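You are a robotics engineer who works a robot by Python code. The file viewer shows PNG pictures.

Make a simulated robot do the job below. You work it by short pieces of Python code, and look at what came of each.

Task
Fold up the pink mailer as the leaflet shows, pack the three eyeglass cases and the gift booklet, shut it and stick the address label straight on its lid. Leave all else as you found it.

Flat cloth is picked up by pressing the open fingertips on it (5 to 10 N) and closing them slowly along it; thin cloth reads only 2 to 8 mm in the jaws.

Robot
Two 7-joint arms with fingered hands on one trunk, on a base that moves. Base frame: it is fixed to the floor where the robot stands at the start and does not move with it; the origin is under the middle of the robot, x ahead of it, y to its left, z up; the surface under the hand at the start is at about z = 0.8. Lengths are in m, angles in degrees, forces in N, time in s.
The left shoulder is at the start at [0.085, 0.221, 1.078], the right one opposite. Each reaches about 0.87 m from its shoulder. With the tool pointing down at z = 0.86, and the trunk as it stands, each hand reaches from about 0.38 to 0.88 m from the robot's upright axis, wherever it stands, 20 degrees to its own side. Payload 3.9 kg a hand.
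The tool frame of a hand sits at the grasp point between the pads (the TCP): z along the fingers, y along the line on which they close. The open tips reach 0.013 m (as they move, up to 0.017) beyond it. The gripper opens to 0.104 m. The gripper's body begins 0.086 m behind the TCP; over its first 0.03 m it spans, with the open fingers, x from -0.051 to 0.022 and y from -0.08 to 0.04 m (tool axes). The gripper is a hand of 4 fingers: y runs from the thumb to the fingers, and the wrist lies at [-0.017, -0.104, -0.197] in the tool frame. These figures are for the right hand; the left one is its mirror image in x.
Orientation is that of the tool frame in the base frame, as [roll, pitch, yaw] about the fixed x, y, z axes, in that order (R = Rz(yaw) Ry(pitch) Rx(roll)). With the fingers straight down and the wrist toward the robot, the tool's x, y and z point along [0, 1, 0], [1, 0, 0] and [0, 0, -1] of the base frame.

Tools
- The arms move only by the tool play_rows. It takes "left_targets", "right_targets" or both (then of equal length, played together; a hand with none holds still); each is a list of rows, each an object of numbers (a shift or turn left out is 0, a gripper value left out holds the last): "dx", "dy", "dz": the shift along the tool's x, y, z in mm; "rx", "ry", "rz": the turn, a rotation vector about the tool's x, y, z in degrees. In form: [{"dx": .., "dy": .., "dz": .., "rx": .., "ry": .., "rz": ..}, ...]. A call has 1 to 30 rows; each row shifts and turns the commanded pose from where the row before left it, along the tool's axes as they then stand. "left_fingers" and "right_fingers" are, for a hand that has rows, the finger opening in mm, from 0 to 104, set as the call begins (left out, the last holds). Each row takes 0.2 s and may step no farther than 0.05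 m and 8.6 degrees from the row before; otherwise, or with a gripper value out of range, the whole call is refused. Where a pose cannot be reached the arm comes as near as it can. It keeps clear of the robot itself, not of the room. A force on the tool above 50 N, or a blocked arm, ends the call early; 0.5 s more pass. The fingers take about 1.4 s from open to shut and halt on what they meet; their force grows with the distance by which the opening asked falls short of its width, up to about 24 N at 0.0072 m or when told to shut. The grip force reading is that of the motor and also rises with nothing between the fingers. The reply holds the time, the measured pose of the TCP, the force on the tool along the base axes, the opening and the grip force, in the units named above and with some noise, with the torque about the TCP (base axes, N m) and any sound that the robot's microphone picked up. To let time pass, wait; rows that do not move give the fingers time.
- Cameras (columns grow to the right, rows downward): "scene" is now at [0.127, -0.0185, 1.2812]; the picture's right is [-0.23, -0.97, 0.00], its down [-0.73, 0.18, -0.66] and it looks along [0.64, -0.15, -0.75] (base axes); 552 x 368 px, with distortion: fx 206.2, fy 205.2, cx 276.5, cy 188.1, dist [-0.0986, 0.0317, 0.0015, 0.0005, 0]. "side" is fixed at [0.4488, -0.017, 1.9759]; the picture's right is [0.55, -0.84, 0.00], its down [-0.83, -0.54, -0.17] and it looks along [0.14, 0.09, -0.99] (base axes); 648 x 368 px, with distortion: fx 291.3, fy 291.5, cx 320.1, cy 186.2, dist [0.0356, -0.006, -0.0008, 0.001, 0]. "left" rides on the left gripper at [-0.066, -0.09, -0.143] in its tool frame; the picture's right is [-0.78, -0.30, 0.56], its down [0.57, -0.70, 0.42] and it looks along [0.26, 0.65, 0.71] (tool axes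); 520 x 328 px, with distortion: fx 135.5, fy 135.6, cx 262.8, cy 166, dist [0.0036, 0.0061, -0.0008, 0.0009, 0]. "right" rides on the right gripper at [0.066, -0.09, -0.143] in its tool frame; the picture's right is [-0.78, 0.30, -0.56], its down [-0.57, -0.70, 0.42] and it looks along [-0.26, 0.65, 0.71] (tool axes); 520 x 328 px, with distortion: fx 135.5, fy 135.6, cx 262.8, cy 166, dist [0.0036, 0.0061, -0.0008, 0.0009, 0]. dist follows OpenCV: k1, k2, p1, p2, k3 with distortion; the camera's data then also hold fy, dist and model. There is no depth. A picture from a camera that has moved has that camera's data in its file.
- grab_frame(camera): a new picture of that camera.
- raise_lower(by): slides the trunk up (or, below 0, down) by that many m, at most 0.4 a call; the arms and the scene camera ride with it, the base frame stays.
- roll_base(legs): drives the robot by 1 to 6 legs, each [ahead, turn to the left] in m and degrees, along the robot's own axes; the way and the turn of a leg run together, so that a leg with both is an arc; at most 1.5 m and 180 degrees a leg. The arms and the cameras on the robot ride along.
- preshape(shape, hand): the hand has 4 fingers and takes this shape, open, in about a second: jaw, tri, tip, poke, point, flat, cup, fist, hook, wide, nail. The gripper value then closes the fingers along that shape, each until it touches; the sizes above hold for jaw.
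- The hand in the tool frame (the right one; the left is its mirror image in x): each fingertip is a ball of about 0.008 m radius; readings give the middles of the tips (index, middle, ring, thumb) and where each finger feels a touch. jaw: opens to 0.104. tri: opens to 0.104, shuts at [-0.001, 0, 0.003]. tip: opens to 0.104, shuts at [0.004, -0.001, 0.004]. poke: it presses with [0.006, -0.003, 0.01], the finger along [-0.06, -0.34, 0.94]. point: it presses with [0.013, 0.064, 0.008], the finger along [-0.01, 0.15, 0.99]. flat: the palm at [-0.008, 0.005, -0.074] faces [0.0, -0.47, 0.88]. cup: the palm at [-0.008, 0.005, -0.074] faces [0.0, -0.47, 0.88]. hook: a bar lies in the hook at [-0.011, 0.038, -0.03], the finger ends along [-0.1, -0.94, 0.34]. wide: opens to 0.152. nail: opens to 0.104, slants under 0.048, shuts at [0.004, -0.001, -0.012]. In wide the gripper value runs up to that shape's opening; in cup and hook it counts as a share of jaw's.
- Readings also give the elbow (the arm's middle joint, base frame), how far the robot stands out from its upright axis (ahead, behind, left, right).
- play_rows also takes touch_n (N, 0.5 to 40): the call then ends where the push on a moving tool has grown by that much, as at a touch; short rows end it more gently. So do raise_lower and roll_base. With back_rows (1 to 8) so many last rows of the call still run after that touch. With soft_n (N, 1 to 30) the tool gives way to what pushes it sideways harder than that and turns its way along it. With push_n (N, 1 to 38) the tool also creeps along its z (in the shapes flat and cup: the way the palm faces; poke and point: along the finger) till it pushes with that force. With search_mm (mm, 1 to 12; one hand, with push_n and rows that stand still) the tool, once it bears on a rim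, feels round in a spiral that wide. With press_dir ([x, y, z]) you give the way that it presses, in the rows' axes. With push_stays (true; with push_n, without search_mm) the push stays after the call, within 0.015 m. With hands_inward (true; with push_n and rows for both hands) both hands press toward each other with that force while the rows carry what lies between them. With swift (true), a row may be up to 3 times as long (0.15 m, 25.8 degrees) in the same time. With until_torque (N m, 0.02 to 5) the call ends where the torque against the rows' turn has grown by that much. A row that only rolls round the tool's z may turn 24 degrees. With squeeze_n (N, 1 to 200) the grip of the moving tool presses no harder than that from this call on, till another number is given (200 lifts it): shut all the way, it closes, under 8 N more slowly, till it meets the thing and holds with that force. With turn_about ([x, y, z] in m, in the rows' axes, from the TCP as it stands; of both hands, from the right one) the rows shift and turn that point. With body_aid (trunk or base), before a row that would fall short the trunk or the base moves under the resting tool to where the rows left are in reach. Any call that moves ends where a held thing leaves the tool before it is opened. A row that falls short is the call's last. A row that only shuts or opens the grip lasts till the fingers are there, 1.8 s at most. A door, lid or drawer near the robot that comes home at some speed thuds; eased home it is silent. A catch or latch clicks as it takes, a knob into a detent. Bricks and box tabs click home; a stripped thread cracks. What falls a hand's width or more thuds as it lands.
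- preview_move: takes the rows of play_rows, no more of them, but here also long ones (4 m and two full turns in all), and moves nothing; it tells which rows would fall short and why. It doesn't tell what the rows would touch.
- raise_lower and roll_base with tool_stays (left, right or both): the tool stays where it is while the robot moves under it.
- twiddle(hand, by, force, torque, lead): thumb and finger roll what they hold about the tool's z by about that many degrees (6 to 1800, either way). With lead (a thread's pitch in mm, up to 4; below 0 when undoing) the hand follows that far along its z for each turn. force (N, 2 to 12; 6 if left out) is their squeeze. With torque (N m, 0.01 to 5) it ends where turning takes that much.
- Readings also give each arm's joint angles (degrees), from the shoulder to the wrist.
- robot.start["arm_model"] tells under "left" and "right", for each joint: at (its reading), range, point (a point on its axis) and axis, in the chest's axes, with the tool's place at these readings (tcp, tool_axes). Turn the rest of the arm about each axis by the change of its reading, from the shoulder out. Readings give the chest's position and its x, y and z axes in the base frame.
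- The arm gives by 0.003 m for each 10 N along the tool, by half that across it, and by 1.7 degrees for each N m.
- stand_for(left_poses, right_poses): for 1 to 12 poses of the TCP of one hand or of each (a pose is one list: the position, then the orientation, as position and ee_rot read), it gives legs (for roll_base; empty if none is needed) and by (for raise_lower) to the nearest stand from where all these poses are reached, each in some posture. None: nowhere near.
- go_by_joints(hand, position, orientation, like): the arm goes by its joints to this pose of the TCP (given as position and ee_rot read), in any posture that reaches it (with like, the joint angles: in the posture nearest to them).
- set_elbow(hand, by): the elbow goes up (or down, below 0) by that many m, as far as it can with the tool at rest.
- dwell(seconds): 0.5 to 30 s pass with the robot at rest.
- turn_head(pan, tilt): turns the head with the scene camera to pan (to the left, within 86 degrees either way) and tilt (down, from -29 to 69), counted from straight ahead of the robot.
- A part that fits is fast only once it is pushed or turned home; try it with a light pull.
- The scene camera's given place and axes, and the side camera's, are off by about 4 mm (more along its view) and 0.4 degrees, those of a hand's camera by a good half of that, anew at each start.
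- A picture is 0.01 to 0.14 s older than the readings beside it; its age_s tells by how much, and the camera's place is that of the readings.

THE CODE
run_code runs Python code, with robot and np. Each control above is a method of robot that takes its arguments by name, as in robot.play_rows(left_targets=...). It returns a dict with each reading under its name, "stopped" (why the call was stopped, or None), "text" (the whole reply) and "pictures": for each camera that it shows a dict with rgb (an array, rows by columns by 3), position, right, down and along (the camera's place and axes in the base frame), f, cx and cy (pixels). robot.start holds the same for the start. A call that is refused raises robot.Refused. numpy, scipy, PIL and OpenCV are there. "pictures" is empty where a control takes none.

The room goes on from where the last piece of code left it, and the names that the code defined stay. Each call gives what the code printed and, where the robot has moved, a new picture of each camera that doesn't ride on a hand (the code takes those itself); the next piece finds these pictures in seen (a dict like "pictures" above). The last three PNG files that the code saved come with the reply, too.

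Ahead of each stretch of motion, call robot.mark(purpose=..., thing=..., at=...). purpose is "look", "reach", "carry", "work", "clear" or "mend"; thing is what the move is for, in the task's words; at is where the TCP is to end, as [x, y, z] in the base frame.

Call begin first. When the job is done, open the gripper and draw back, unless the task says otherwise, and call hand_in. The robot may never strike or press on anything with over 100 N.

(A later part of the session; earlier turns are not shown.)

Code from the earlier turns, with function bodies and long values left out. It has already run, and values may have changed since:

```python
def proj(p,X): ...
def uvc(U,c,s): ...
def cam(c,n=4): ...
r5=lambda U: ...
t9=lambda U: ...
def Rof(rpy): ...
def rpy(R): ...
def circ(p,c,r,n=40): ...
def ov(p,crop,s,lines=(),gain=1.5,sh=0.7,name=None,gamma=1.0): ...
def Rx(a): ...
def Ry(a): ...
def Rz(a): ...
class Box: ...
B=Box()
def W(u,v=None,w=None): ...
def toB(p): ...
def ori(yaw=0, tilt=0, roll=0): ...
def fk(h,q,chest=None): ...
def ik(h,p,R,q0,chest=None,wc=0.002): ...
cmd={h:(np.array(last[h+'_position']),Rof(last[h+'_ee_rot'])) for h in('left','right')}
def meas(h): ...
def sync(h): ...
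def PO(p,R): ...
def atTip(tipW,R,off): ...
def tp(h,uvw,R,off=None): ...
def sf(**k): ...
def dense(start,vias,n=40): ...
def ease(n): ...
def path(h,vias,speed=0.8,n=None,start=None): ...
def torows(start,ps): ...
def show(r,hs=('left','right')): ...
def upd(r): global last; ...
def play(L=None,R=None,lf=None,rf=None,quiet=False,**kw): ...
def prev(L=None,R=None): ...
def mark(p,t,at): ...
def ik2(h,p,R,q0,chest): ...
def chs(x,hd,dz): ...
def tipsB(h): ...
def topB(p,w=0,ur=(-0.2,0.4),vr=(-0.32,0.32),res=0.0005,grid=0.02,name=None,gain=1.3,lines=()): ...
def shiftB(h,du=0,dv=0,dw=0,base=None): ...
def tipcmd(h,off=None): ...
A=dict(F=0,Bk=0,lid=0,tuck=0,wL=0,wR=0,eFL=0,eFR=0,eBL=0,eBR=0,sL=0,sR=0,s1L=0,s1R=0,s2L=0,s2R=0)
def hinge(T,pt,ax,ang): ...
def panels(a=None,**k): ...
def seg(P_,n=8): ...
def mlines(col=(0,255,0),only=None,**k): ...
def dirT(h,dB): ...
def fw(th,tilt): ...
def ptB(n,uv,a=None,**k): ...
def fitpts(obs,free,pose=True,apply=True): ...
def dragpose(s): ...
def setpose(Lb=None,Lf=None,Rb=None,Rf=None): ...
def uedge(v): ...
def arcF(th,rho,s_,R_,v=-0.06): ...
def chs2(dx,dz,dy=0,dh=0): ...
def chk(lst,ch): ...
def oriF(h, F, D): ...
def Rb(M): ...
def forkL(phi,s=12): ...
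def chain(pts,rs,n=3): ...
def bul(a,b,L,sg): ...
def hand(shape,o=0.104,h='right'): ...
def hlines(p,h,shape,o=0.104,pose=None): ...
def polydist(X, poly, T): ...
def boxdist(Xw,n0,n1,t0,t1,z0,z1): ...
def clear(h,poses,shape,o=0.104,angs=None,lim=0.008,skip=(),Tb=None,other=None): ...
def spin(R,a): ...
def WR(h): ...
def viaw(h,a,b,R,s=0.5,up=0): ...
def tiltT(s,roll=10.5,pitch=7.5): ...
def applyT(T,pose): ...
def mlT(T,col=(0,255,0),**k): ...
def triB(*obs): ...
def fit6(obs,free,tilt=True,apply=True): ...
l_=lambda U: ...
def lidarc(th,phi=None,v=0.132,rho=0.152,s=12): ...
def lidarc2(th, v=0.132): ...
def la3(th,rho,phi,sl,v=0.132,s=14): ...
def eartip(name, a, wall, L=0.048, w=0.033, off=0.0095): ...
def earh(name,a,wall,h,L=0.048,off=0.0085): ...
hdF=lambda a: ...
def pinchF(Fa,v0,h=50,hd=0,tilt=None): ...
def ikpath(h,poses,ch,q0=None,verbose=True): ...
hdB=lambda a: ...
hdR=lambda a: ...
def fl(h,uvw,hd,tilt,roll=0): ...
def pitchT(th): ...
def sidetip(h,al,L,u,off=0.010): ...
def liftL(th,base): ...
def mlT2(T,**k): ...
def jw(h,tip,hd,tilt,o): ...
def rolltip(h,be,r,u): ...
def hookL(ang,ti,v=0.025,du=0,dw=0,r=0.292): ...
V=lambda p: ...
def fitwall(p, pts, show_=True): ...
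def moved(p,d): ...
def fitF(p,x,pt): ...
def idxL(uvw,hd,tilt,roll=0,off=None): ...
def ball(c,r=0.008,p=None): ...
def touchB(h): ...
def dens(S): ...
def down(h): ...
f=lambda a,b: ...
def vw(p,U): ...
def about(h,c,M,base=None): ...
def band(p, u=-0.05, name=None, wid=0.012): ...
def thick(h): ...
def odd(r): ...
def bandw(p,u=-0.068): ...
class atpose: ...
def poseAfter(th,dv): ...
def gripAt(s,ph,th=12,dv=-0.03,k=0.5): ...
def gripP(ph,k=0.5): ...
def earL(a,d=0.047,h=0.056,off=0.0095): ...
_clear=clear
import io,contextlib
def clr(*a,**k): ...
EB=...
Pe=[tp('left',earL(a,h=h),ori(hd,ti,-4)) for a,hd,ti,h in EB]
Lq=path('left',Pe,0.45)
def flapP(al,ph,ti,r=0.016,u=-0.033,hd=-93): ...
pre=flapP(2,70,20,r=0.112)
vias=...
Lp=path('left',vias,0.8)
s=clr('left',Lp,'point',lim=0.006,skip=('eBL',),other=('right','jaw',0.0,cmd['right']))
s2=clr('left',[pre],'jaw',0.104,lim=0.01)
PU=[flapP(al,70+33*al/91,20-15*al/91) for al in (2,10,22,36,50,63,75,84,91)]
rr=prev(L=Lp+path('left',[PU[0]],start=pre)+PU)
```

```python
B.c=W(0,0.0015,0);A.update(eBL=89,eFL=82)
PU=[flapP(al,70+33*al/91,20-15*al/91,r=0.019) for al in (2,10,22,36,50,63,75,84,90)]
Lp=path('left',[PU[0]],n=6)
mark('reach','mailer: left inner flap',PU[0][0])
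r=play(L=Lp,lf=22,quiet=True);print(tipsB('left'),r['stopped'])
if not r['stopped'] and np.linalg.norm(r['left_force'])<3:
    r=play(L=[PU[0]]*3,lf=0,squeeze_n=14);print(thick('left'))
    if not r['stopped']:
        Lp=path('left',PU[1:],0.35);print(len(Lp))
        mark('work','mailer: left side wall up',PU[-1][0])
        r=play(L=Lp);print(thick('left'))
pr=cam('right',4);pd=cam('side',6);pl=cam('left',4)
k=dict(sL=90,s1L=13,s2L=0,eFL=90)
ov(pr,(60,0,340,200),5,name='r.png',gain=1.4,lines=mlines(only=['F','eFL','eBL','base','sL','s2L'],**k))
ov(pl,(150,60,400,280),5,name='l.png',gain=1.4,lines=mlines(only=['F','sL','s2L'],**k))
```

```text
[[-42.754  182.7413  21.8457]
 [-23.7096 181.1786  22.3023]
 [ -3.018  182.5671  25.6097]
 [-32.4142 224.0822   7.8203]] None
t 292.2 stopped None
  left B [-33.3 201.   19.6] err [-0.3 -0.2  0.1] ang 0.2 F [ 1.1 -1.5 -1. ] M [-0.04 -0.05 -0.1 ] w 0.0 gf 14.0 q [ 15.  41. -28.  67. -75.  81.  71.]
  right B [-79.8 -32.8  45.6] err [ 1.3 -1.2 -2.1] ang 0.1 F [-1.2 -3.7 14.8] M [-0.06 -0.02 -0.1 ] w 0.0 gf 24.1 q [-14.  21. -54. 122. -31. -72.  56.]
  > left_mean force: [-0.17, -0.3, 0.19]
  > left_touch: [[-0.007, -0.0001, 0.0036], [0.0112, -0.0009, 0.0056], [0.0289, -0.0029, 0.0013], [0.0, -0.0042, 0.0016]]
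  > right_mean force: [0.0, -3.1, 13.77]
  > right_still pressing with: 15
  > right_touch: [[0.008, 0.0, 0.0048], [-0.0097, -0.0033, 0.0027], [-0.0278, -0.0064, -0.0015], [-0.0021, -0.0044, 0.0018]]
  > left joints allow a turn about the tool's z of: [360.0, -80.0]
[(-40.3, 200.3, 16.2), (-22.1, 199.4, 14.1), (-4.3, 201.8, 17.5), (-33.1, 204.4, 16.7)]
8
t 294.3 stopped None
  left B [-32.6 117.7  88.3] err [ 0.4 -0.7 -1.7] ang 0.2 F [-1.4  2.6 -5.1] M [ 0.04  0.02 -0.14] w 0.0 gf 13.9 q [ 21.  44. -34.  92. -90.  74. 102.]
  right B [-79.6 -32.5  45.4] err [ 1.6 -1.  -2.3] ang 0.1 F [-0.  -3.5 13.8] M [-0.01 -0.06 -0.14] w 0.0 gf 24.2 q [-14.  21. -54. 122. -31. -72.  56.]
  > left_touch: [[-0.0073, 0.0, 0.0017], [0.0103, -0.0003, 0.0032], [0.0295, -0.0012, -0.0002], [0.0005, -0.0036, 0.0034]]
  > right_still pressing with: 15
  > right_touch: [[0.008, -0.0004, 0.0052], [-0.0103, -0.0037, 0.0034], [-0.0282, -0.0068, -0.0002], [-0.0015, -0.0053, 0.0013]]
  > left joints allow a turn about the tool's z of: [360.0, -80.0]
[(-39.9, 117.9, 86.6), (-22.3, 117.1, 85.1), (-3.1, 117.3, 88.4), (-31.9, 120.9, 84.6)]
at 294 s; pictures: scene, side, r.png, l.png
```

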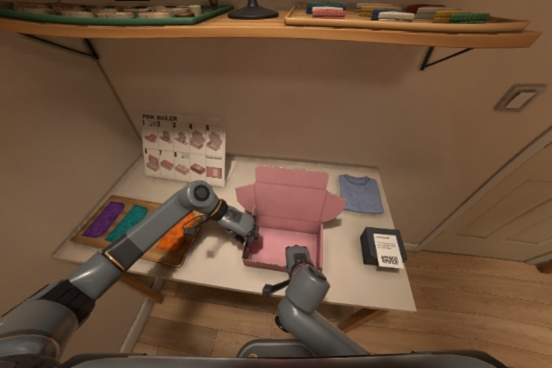

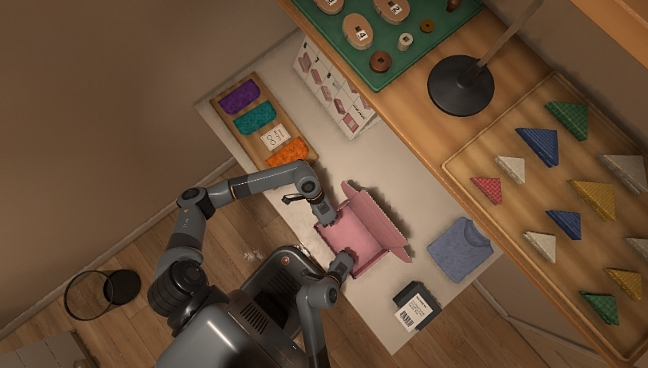

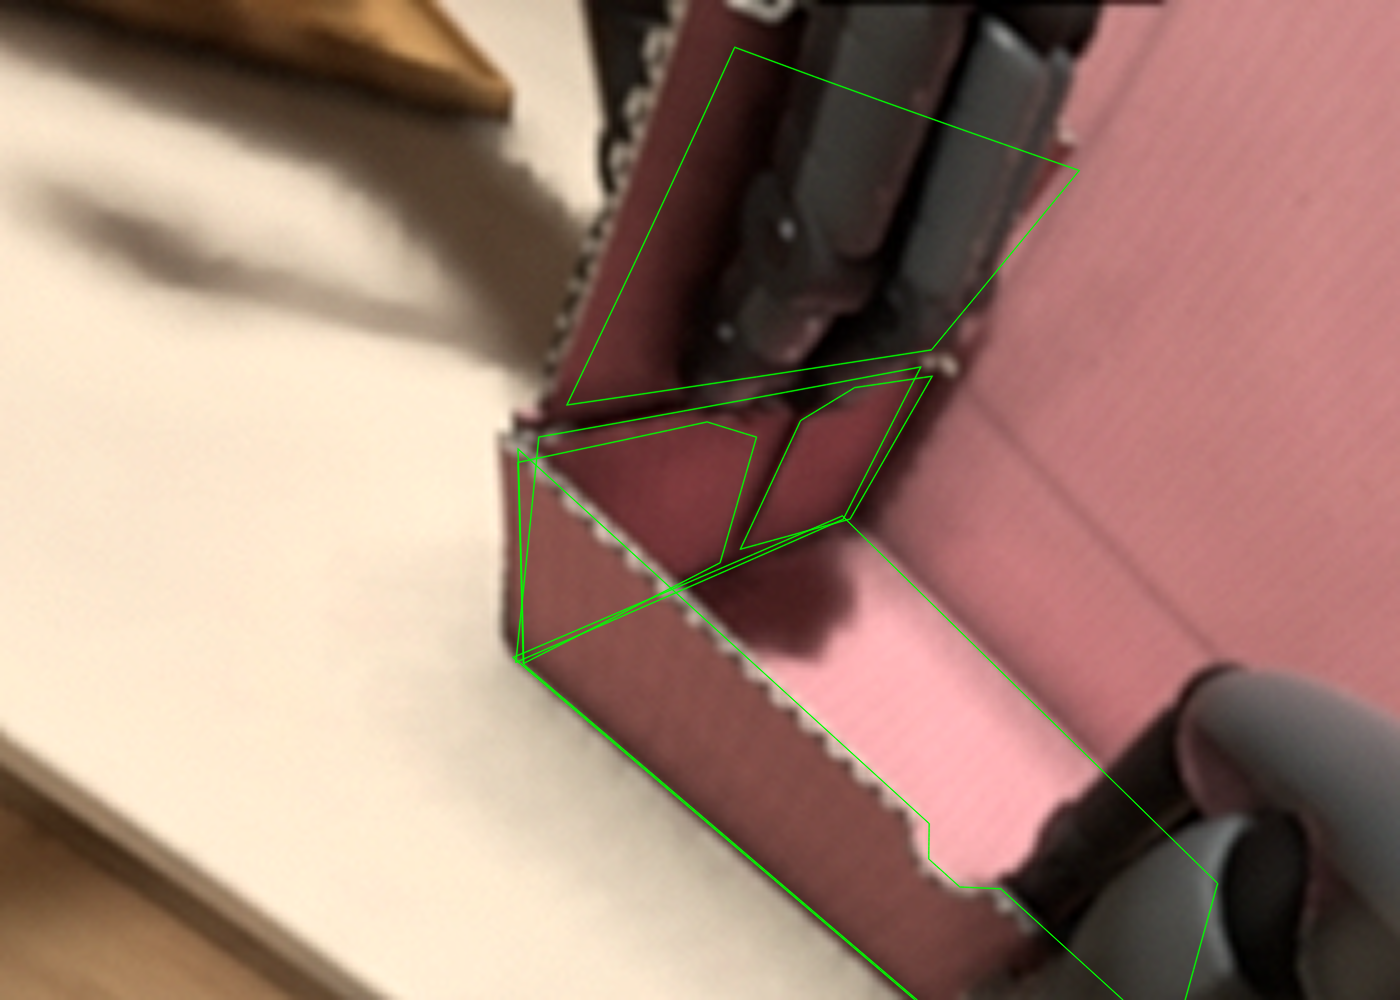

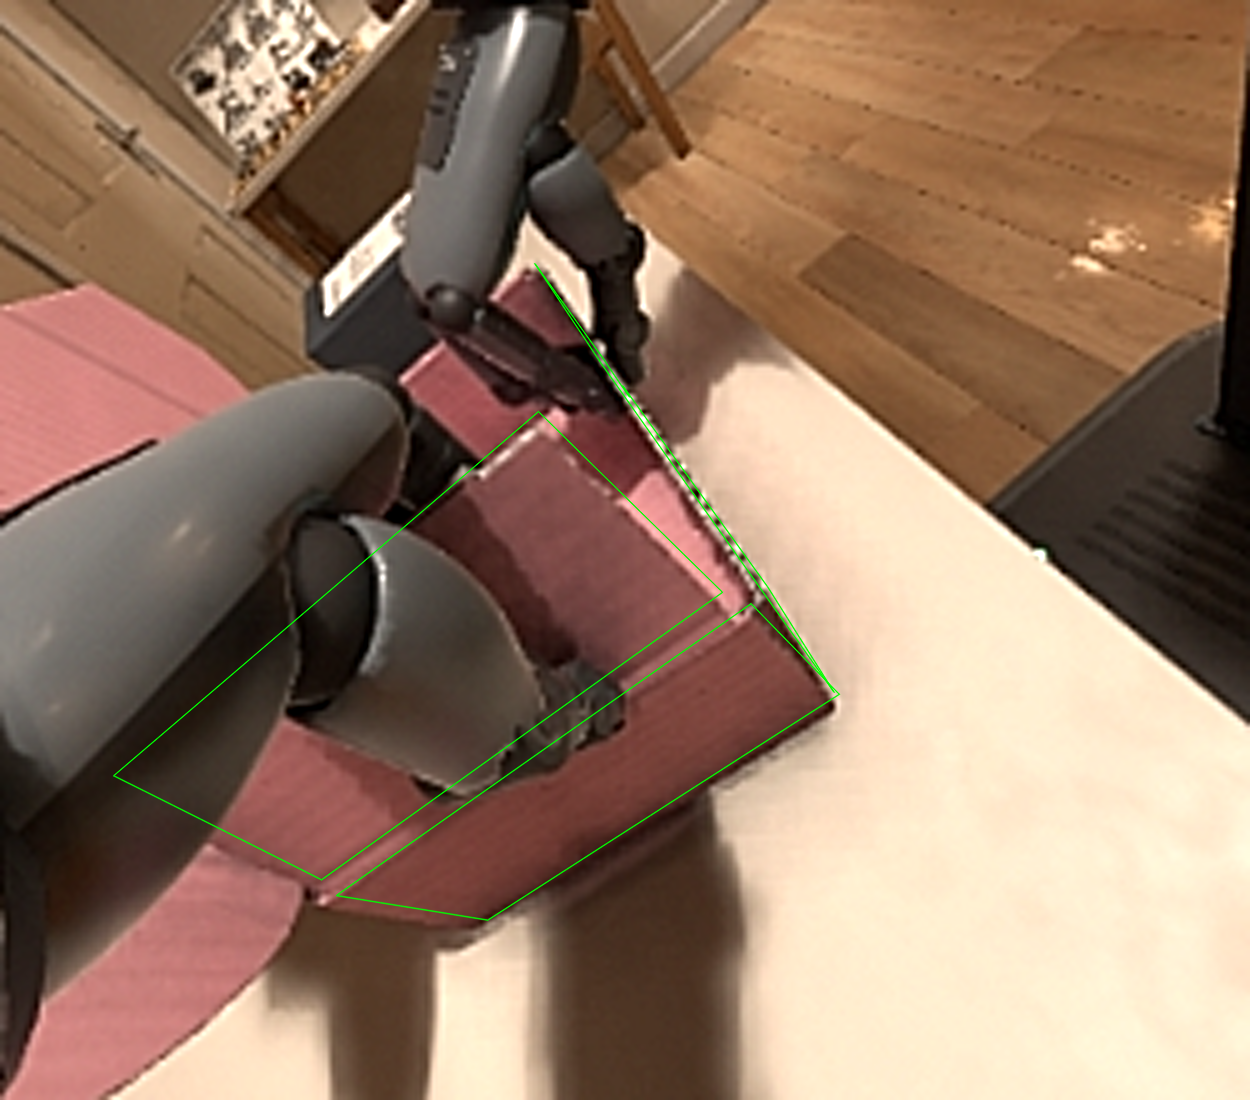

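```python
def thp(h,uvw,hd,ti,o,ro=0): return tp(h,uvw,ori(hd,ti,ro),np.array([0,-(o/2+0.008),0.002]))
print(tipsB('left')[3])
TR=[(0.1275,0.084,6,4),(0.129,0.078,10,14),(0.131,0.072,15,25),(0.133,0.067,20,36),(0.134,0.064,25,48),(0.134,0.063,30,60),(0.134,0.062,35,72),(0.134,0.062,39,84),(0.134,0.062,43,94),(0.134,0.062,45,100),(0.134,0.062,46,102)]
Lp=[thp('left',(-0.033,v_,w_),-92,ti,o/1000) for v_,w_,ti,o in TR]
s=clr('left',Lp[-3:],'jaw',0.104,lim=0.012,skip=('sL','s1L','s2L','eFL'),other=('right','jaw',0.0,cmd['right']))
rr=prev(L=Lp)
if 'every row is in reach' in rr['text'] and 'clear' in s:
    mark('work','mailer: left inner flap rolled over',Lp[-1][0])
    r=play(L=Lp,lf=104,squeeze_n=200);print(tipsB('left'),thick('left'))
    pr=cam('right',4);pd=cam('side',6);pl=cam('left',4)
    k=dict(sL=86,s1L=50,s2L=0,eFL=88)
    ov(pr,(60,0,340,200),5,name='r.png',gain=1.4,lines=mlines(only=['F','eFL','eBL','base','sL','s2L'],**k))
    ov(pl,(150,60,400,280),5,name='l.png',gain=1.4,lines=mlines(only=['F','sL','s2L'],**k))
```

```text
[-31.9612 127.2434  84.5484]
    left clear
every row is in reach
left fingertips at the last pose, as now bent (base frame): [[0.499, -0.018, 0.91], [0.516, -0.025, 0.909], [0.534, -0.03, 0.911], [0.509, -0.011, 0.899]]
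t 296.9 stopped None
  left B [-34.4  95.6 104.9] err [-0.1  1.2 -0.9] ang 0.2 F [-0.7  1.1 -0.9] M [0.   0.03 0.  ] w 0.0933 gf 0.0 q [ 11.  30. -24.  73. -62.  84.  74.]
  right B [-79.3 -32.5  45.4] err [ 1.8 -1.  -2.3] ang 0.1 F [ 0.8 -3.6 12.6] M [-0.03 -0.05 -0.12] w 0.0 gf 23.6 q [-14.  21. -54. 122. -31. -72.  56.]
  > left_touch: [-, -, -, [0.0003, -0.0553, 0.0059]]
  > right_still pressing with: 15
  > right_touch: [[0.0079, 0.0005, 0.0053], [-0.0088, -0.0025, 0.0032], [-0.0282, -0.007, -0.0015], [-0.0023, -0.0055, 0.0023]]
  > left joints allow a turn about the tool's z of: [260.0, -80.0]
[[-48.1824  53.1925 146.0099]
 [-25.4521  50.8564 145.4393]
 [ -0.8     51.8824 146.9336]
 [-32.6259 137.1013  60.0457]] [None, None, None, (-32.8, 129.8, 61.0)]
at 298 s; pictures: scene, side, r.png, l.png
```

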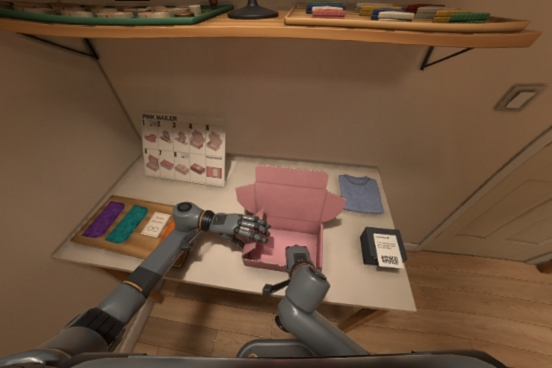

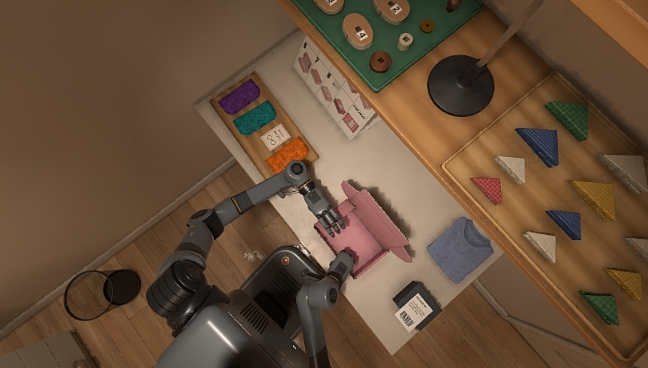

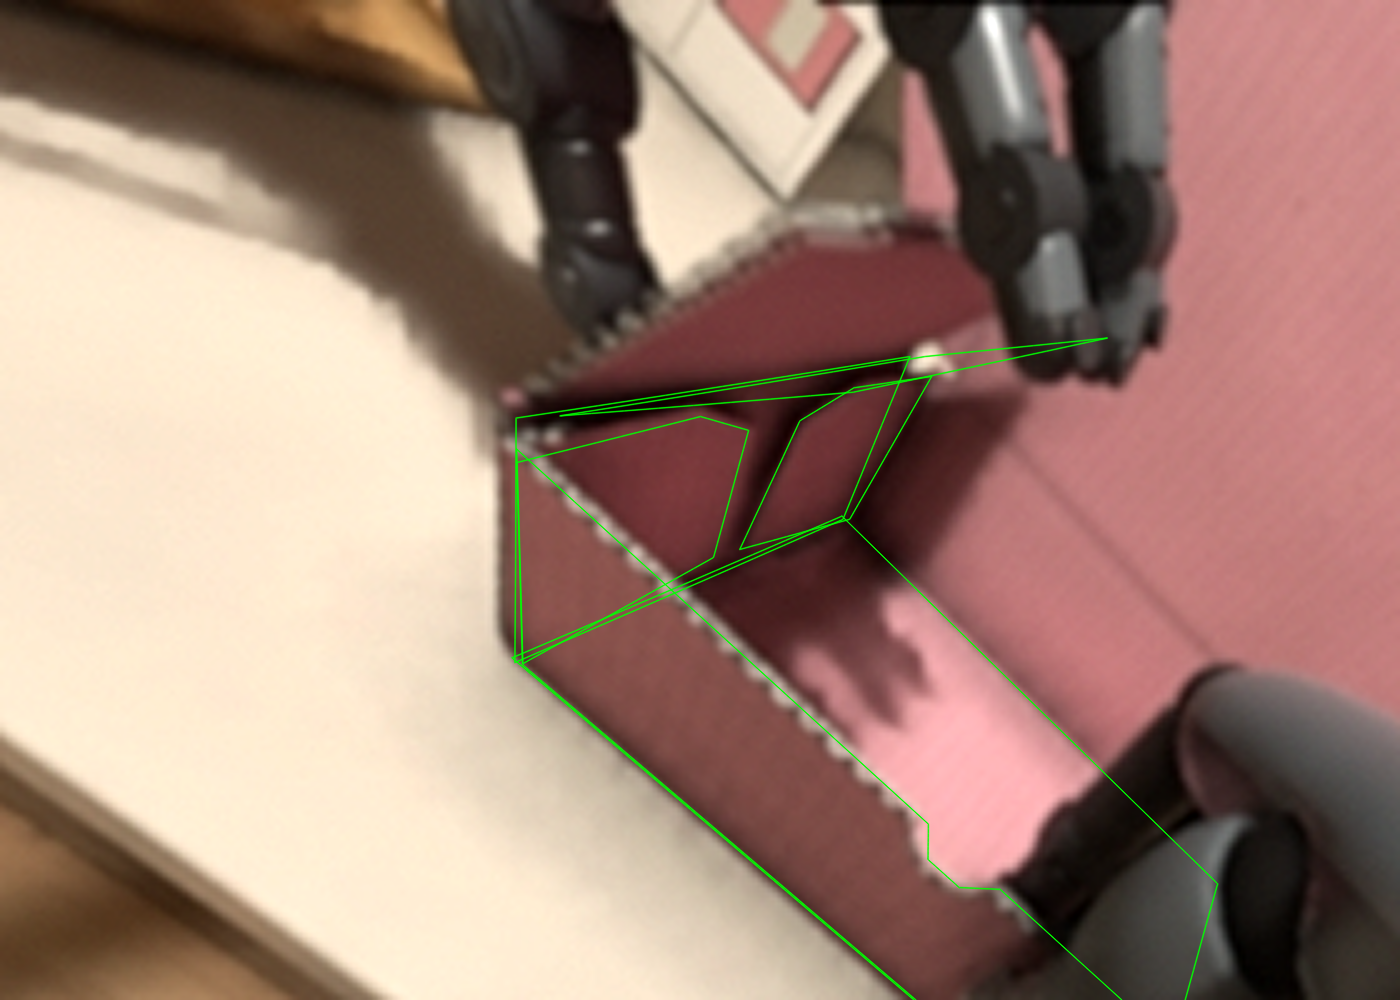

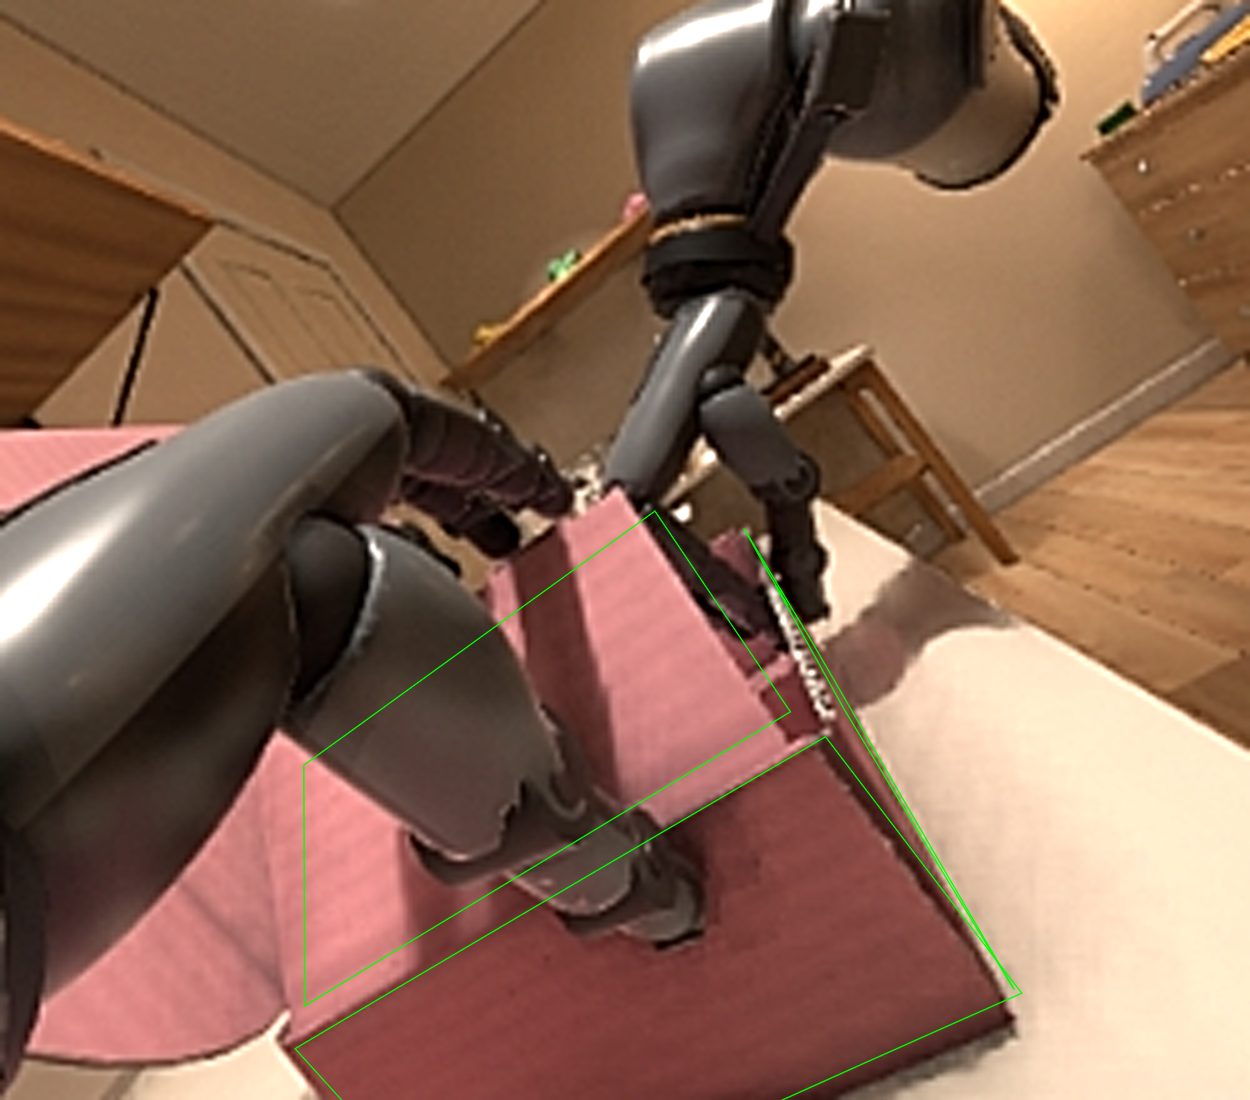

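```python
T1=[(52,104),(58,104),(62,104)]
L1=[thp('left',(-0.033,0.1335,0.062+0.0013*(i+1)),-92,ti,o/1000) for i,(ti,o) in enumerate(T1)]
T2=[(63,93),(63,80),(62.5,67),(60,56),(55,48),(48,48),(41,48),(34,48),(28,48),(25,48)]
L2=[thp('left',(-0.033,0.1345,0.066),-91,ti,o/1000) for ti,o in T2]
s=clr('left',L1+L2,'jaw',0.07,lim=0.012,skip=('sL','s1L','s2L','eFL','eBL'),other=('right','jaw',0.0,cmd['right']))
rr=prev(L=L1+L2)
if 'every row is in reach' in rr['text'] and ('clear' in s):
    mark('work','mailer: left inner flap rolled over',L2[-1][0])
    r=play(L=L1,quiet=True)
    if not r['stopped']: r=play(L=L2,lf=48);print(tipsB('left'),thick('left'))
    pr=cam('right',4);pd=cam('side',6);pl=cam('left',4)
    k=dict(sL=87,s1L=80,s2L=0,eFL=89)
    ov(pr,(60,0,340,200),5,name='r.png',gain=1.6,gamma=0.85,lines=mlines(only=['F','eFL','eBL','base','sL','s2L'],**k))
    ov(pl,(150,60,400,280),5,name='l.png',gain=1.4,lines=mlines(only=['F','sL','s2L'],**k))
```

```text
left clear
every row is in reach
left fingertips at the last pose, as now bent (base frame): [[0.483, -0.052, 0.907], [0.504, -0.061, 0.906], [0.528, -0.067, 0.908], [0.527, 0.044, 0.859]]
t 303.0 stopped None
  left B [-33.1 106.9  80.2] err [ 0.4  0.5 -1.1] ang 0.6 F [-0.7  2.   0.3] M [-0.01  0.01  0.04] w 0.0397 gf 0.6 q [ 13.  38. -28.  83. -76.  74.  86.]
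  right B [-79.3 -32.6  45.5] err [ 1.8 -1.1 -2.2] ang 0.2 F [ 2.2 -2.9 14.5] M [ 0.01 -0.05 -0.14] w 0.0 gf 23.9 q [-14.  21. -54. 122. -31. -72.  56.]
  > left_touch: [-, [0.0077, 0.0245, 0.012], -, [-0.0006, -0.0218, 0.0062]]
  > right_still pressing with: 15
  > right_touch: [[0.0081, -0.0002, 0.0052], [-0.0101, -0.0034, 0.0033], [-0.028, -0.0059, -0.0009], [-0.0008, -0.0056, 0.0019]]
  > left joints allow a turn about the tool's z of: [360.0, -70.0]
[[-42.3053  82.6568  87.5946]
 [-22.2273  81.273   89.2279]
 [ -2.0708  86.3028  89.0117]
 [-32.9557 132.0731  64.8667]] [None, (-25.7, 79.5, 79.6), None, (-33.4, 124.1, 65.5)]
at 303 s; pictures: scene, side, r.png, l.png
```

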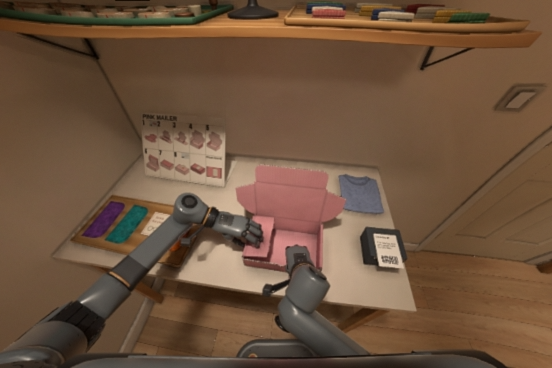

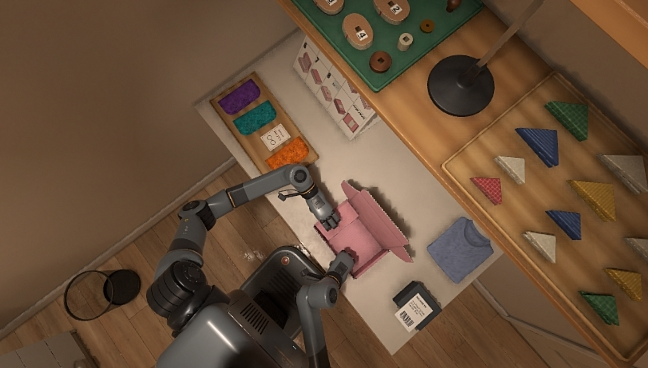

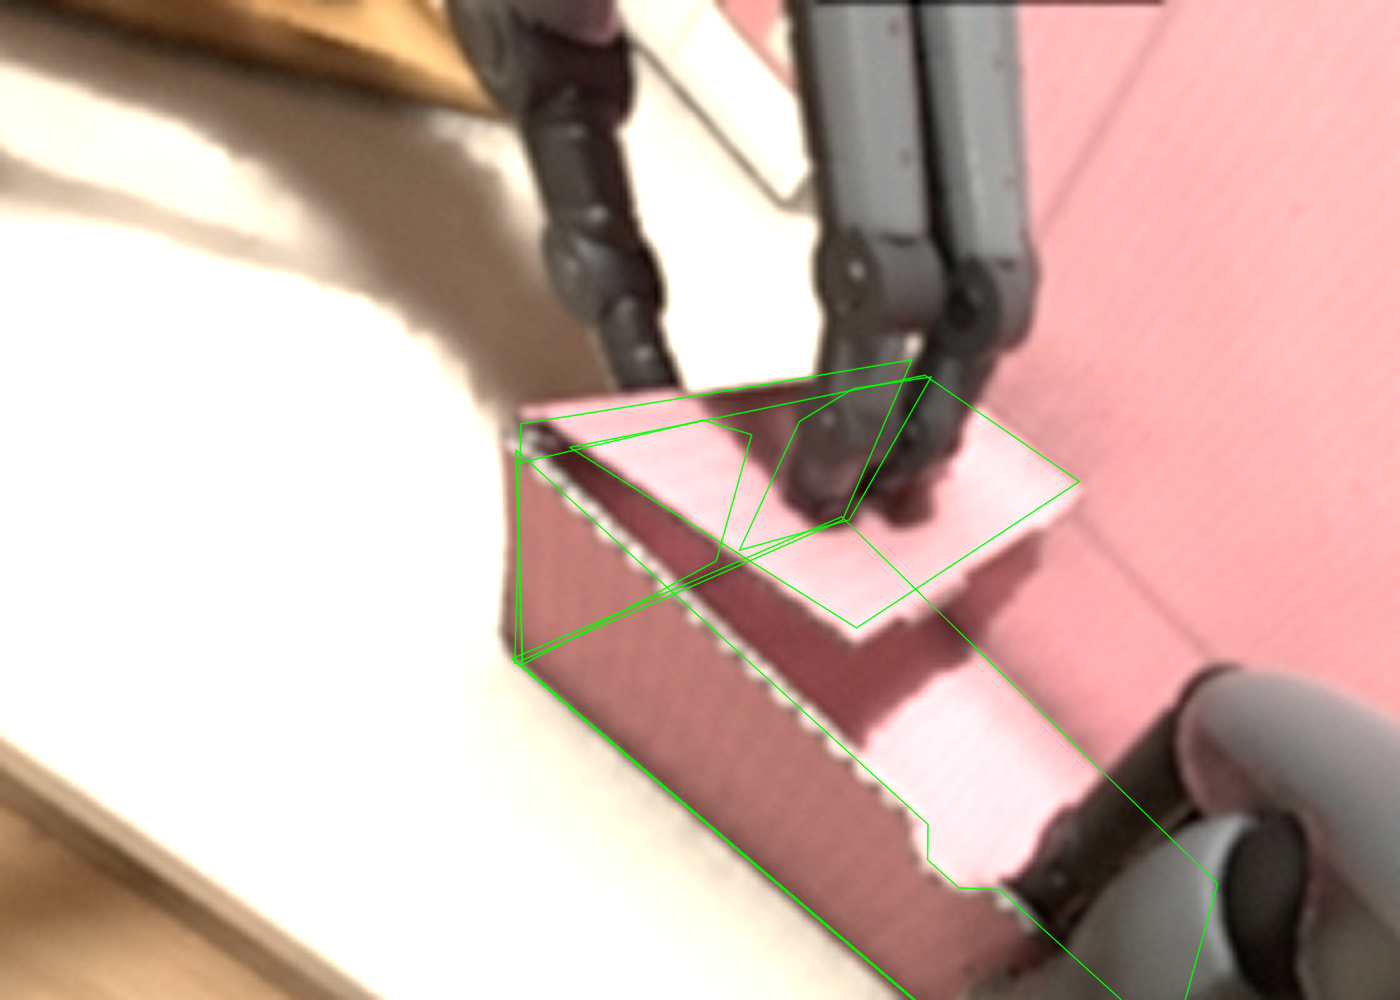

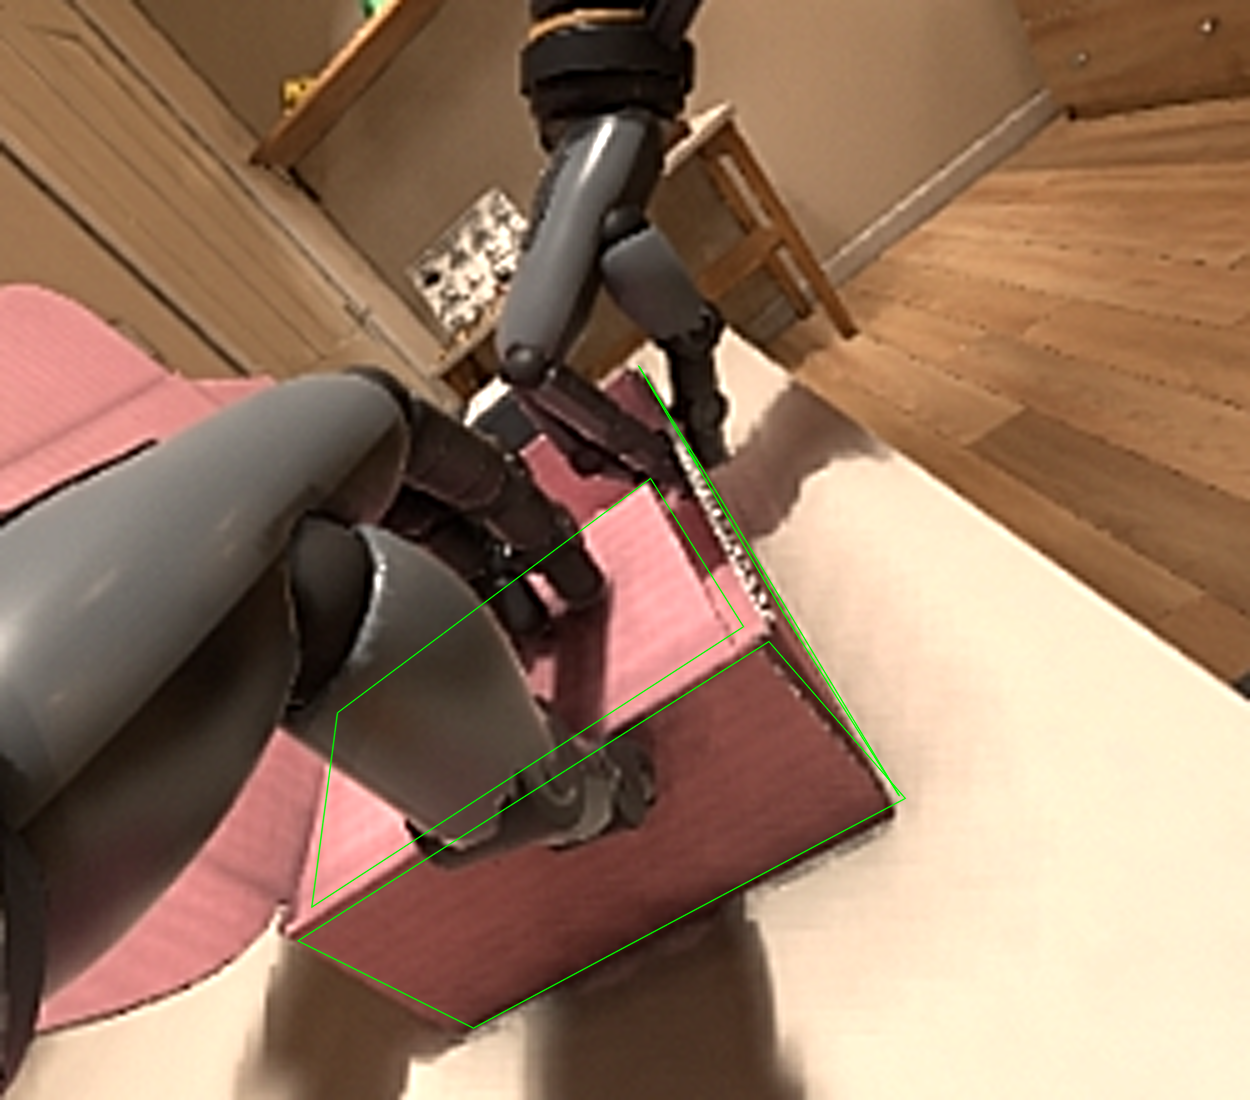

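```python
pr=cam('right',10);pl=cam('left',10);ps=cam('scene',10)
ov(pr,(150,70,290,170),10,name='r.png',gain=1.5,gamma=0.7,lines=[(W(seg(panels(eFL=90)['eFL'][0])),(0,255,0))][:0])
ov(pl,(265,145,325,215),16,name='l.png',gain=1.4,gamma=0.75)
c=proj(ps,W(0,0.1,0.04));ov(ps,(c[0]-30,c[1]-32,c[0]+35,c[1]+30),16,name='s.png',gain=1.4,gamma=0.8)
print(triB((pl,uvc((895,815),(150,60),5)),(pr,uvc((503,640),(60,0),5))))
print(triB((pl,uvc((775,627),(150,60),5)),(pr,uvc((517,408),(60,0),5))))
```

```text
(array([-76. , 127. ,   1.6]), [array([1.1, 0. ]), array([ 1. , -0.3])])
(array([-81.2, 125.4,  74.7]), [array([-1.1, -0. ]), array([-1.3,  0.4])])
at 303 s; pictures: r.png, l.png, s.png
```

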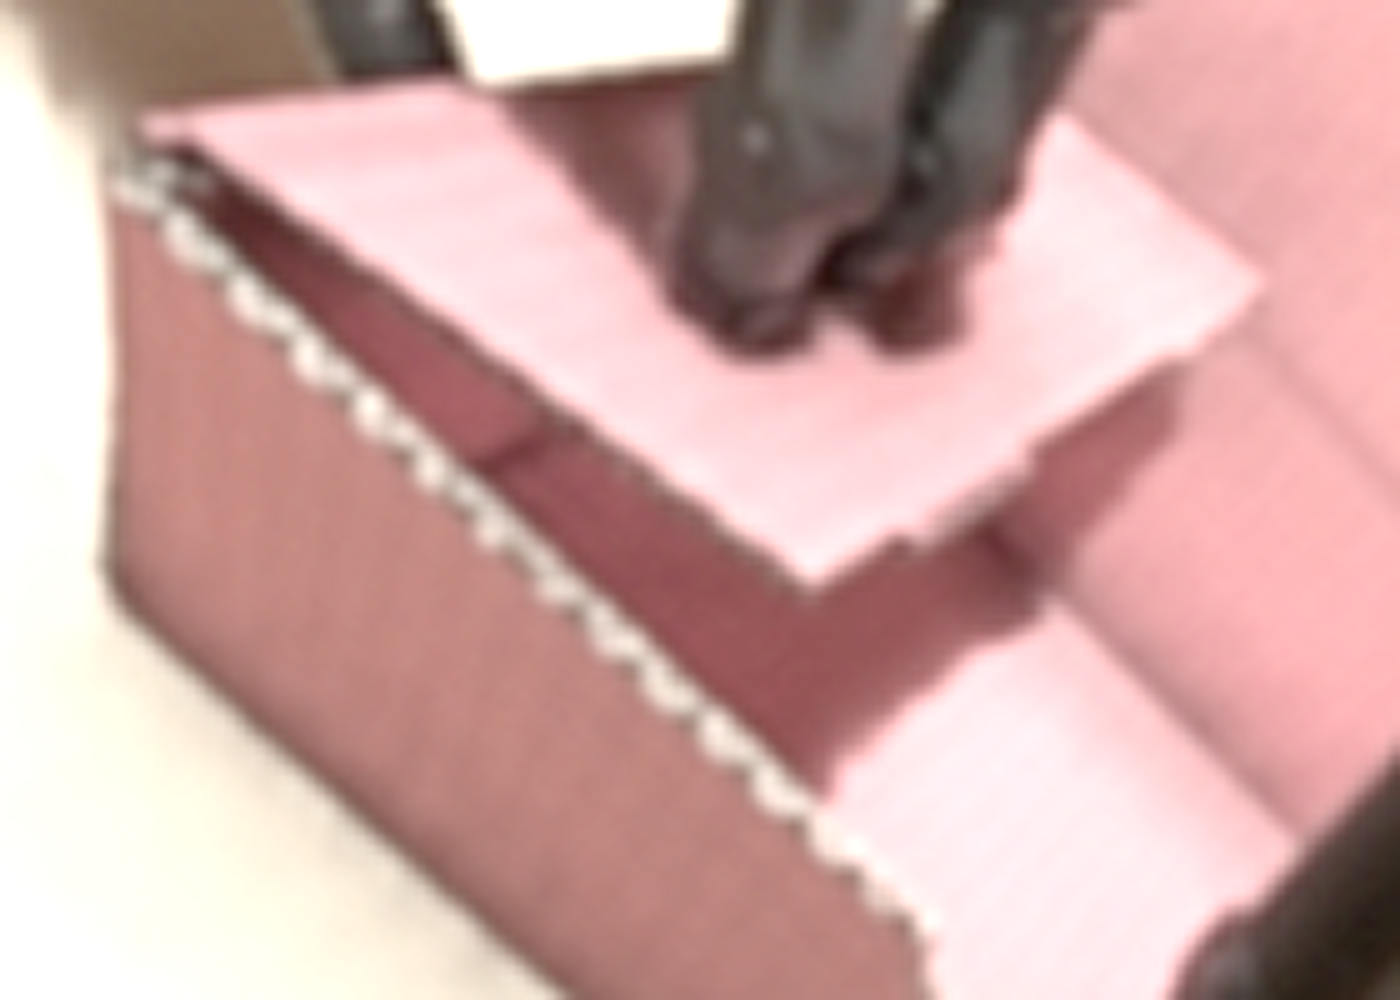

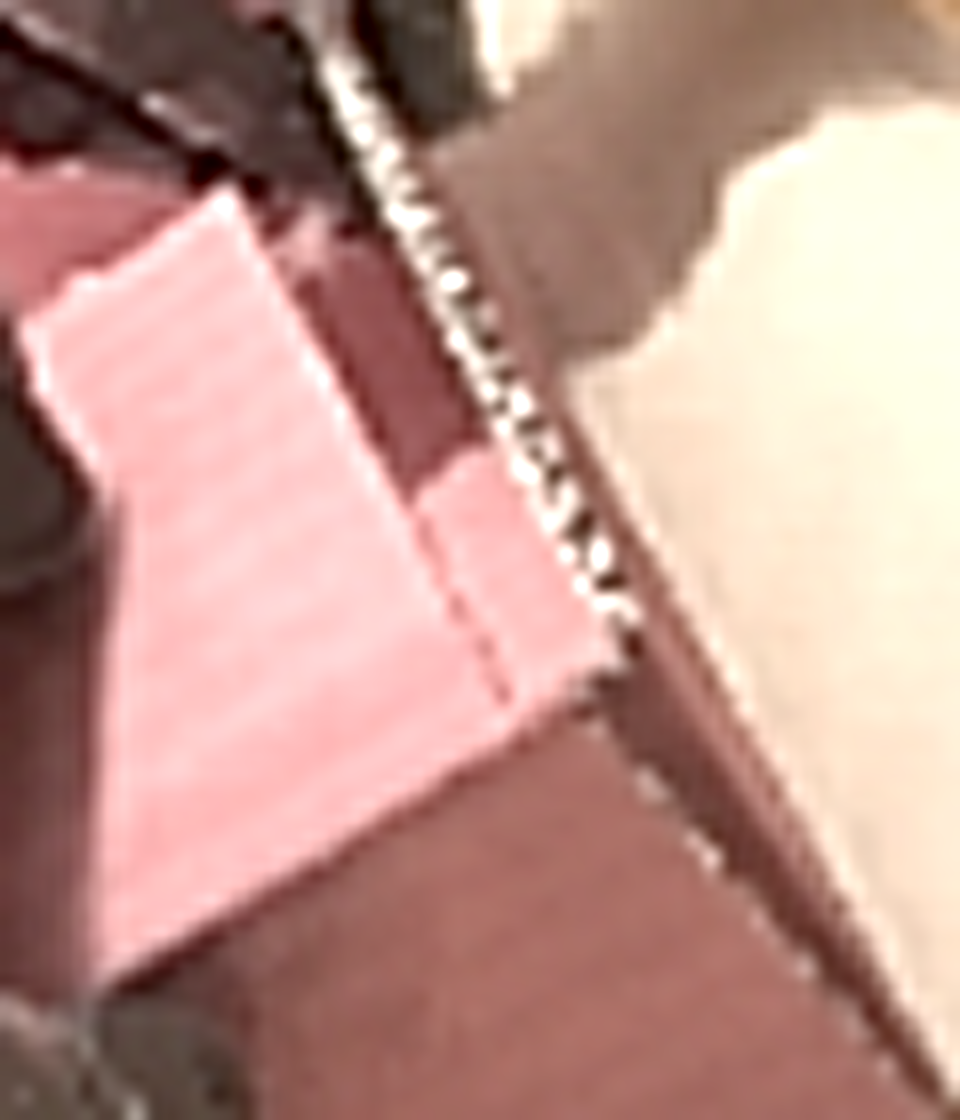

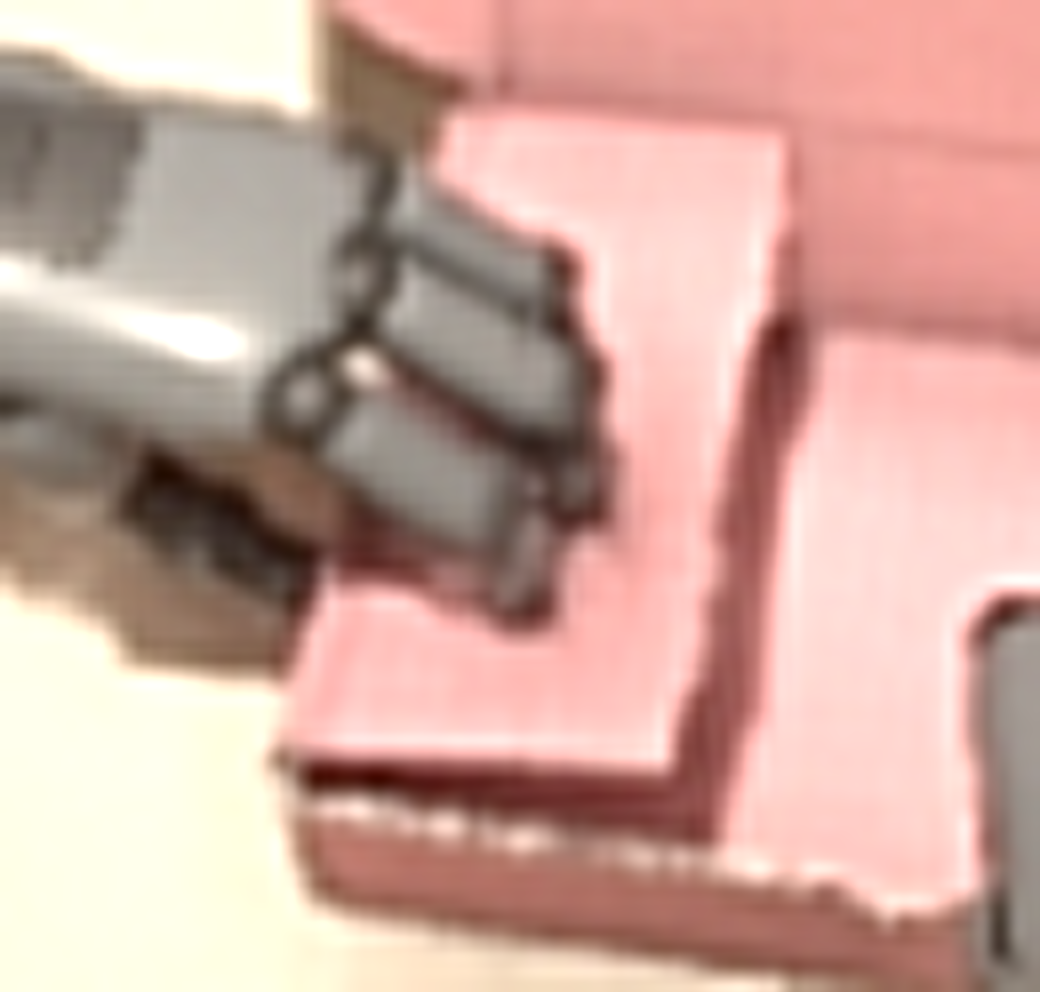

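```python
o=0.0405
T3=[(0.1345,0.064,22),(0.135,0.061,19),(0.135,0.058,16),(0.135,0.054,13),(0.1345,0.050,10),(0.134,0.045,7),(0.1335,0.040,4)]
L3=[thp('left',(-0.033,v_,w_),-90,ti,o) for v_,w_,ti in T3]
mark('work','mailer: left inner flap rolled over',L3[-1][0])
r=play(L=L3,touch_n=10);print(tipsB('left'),thick('left'))
pr=cam('right',6)
ov(pr,(150,50,290,170),9,name='r.png',gain=1.5,gamma=0.7)
```

```text
t 304.2 stopped stopped in row 3 (left hand): the held thing left the tool; the commanded pose is now the measured one
  left B [-32.3 109.1  74.5] err [ 0.7  3.7 30.5] ang 16.3 F [0.5 0.2 0.3] M [-0.02 -0.03 -0.03] w 0.0474 gf 0.0 q [ 14.  40. -30.  85. -79.  72.  89.]
  right B [-80.  -32.7  46.4] err [ 1.1 -1.2 -1.3] ang 0.2 F [ 1.8 -2.3 13.6] M [-0.01 -0.03 -0.13] w 0.0 gf 24.2 q [-14.  21. -54. 122. -31. -72.  56.]
  > left_touch: [-, [0.0105, 0.0316, 0.0124], -, -]
  > right_still pressing with: 15
  > right_touch: [[0.0081, -0.0003, 0.005], [-0.0093, -0.0031, 0.0033], [-0.0277, -0.0067, -0.0009], [-0.0015, -0.0051, 0.0021]]
  > left joints allow a turn about the tool's z of: [360.0, -90.0]
  > stopped in row 3 (left hand): the held thing left the tool; the commanded pose is now the measured one
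[[-42.1685  77.1572  82.3571]
 [-20.6711  77.6573  82.9818]
 [ -0.2824  79.4412  86.2203]
 [-33.0287 138.6047  60.1875]] [None, (-21.6, 75.2, 73.9), None, None]
at 304 s; pictures: scene, side, r.png
```

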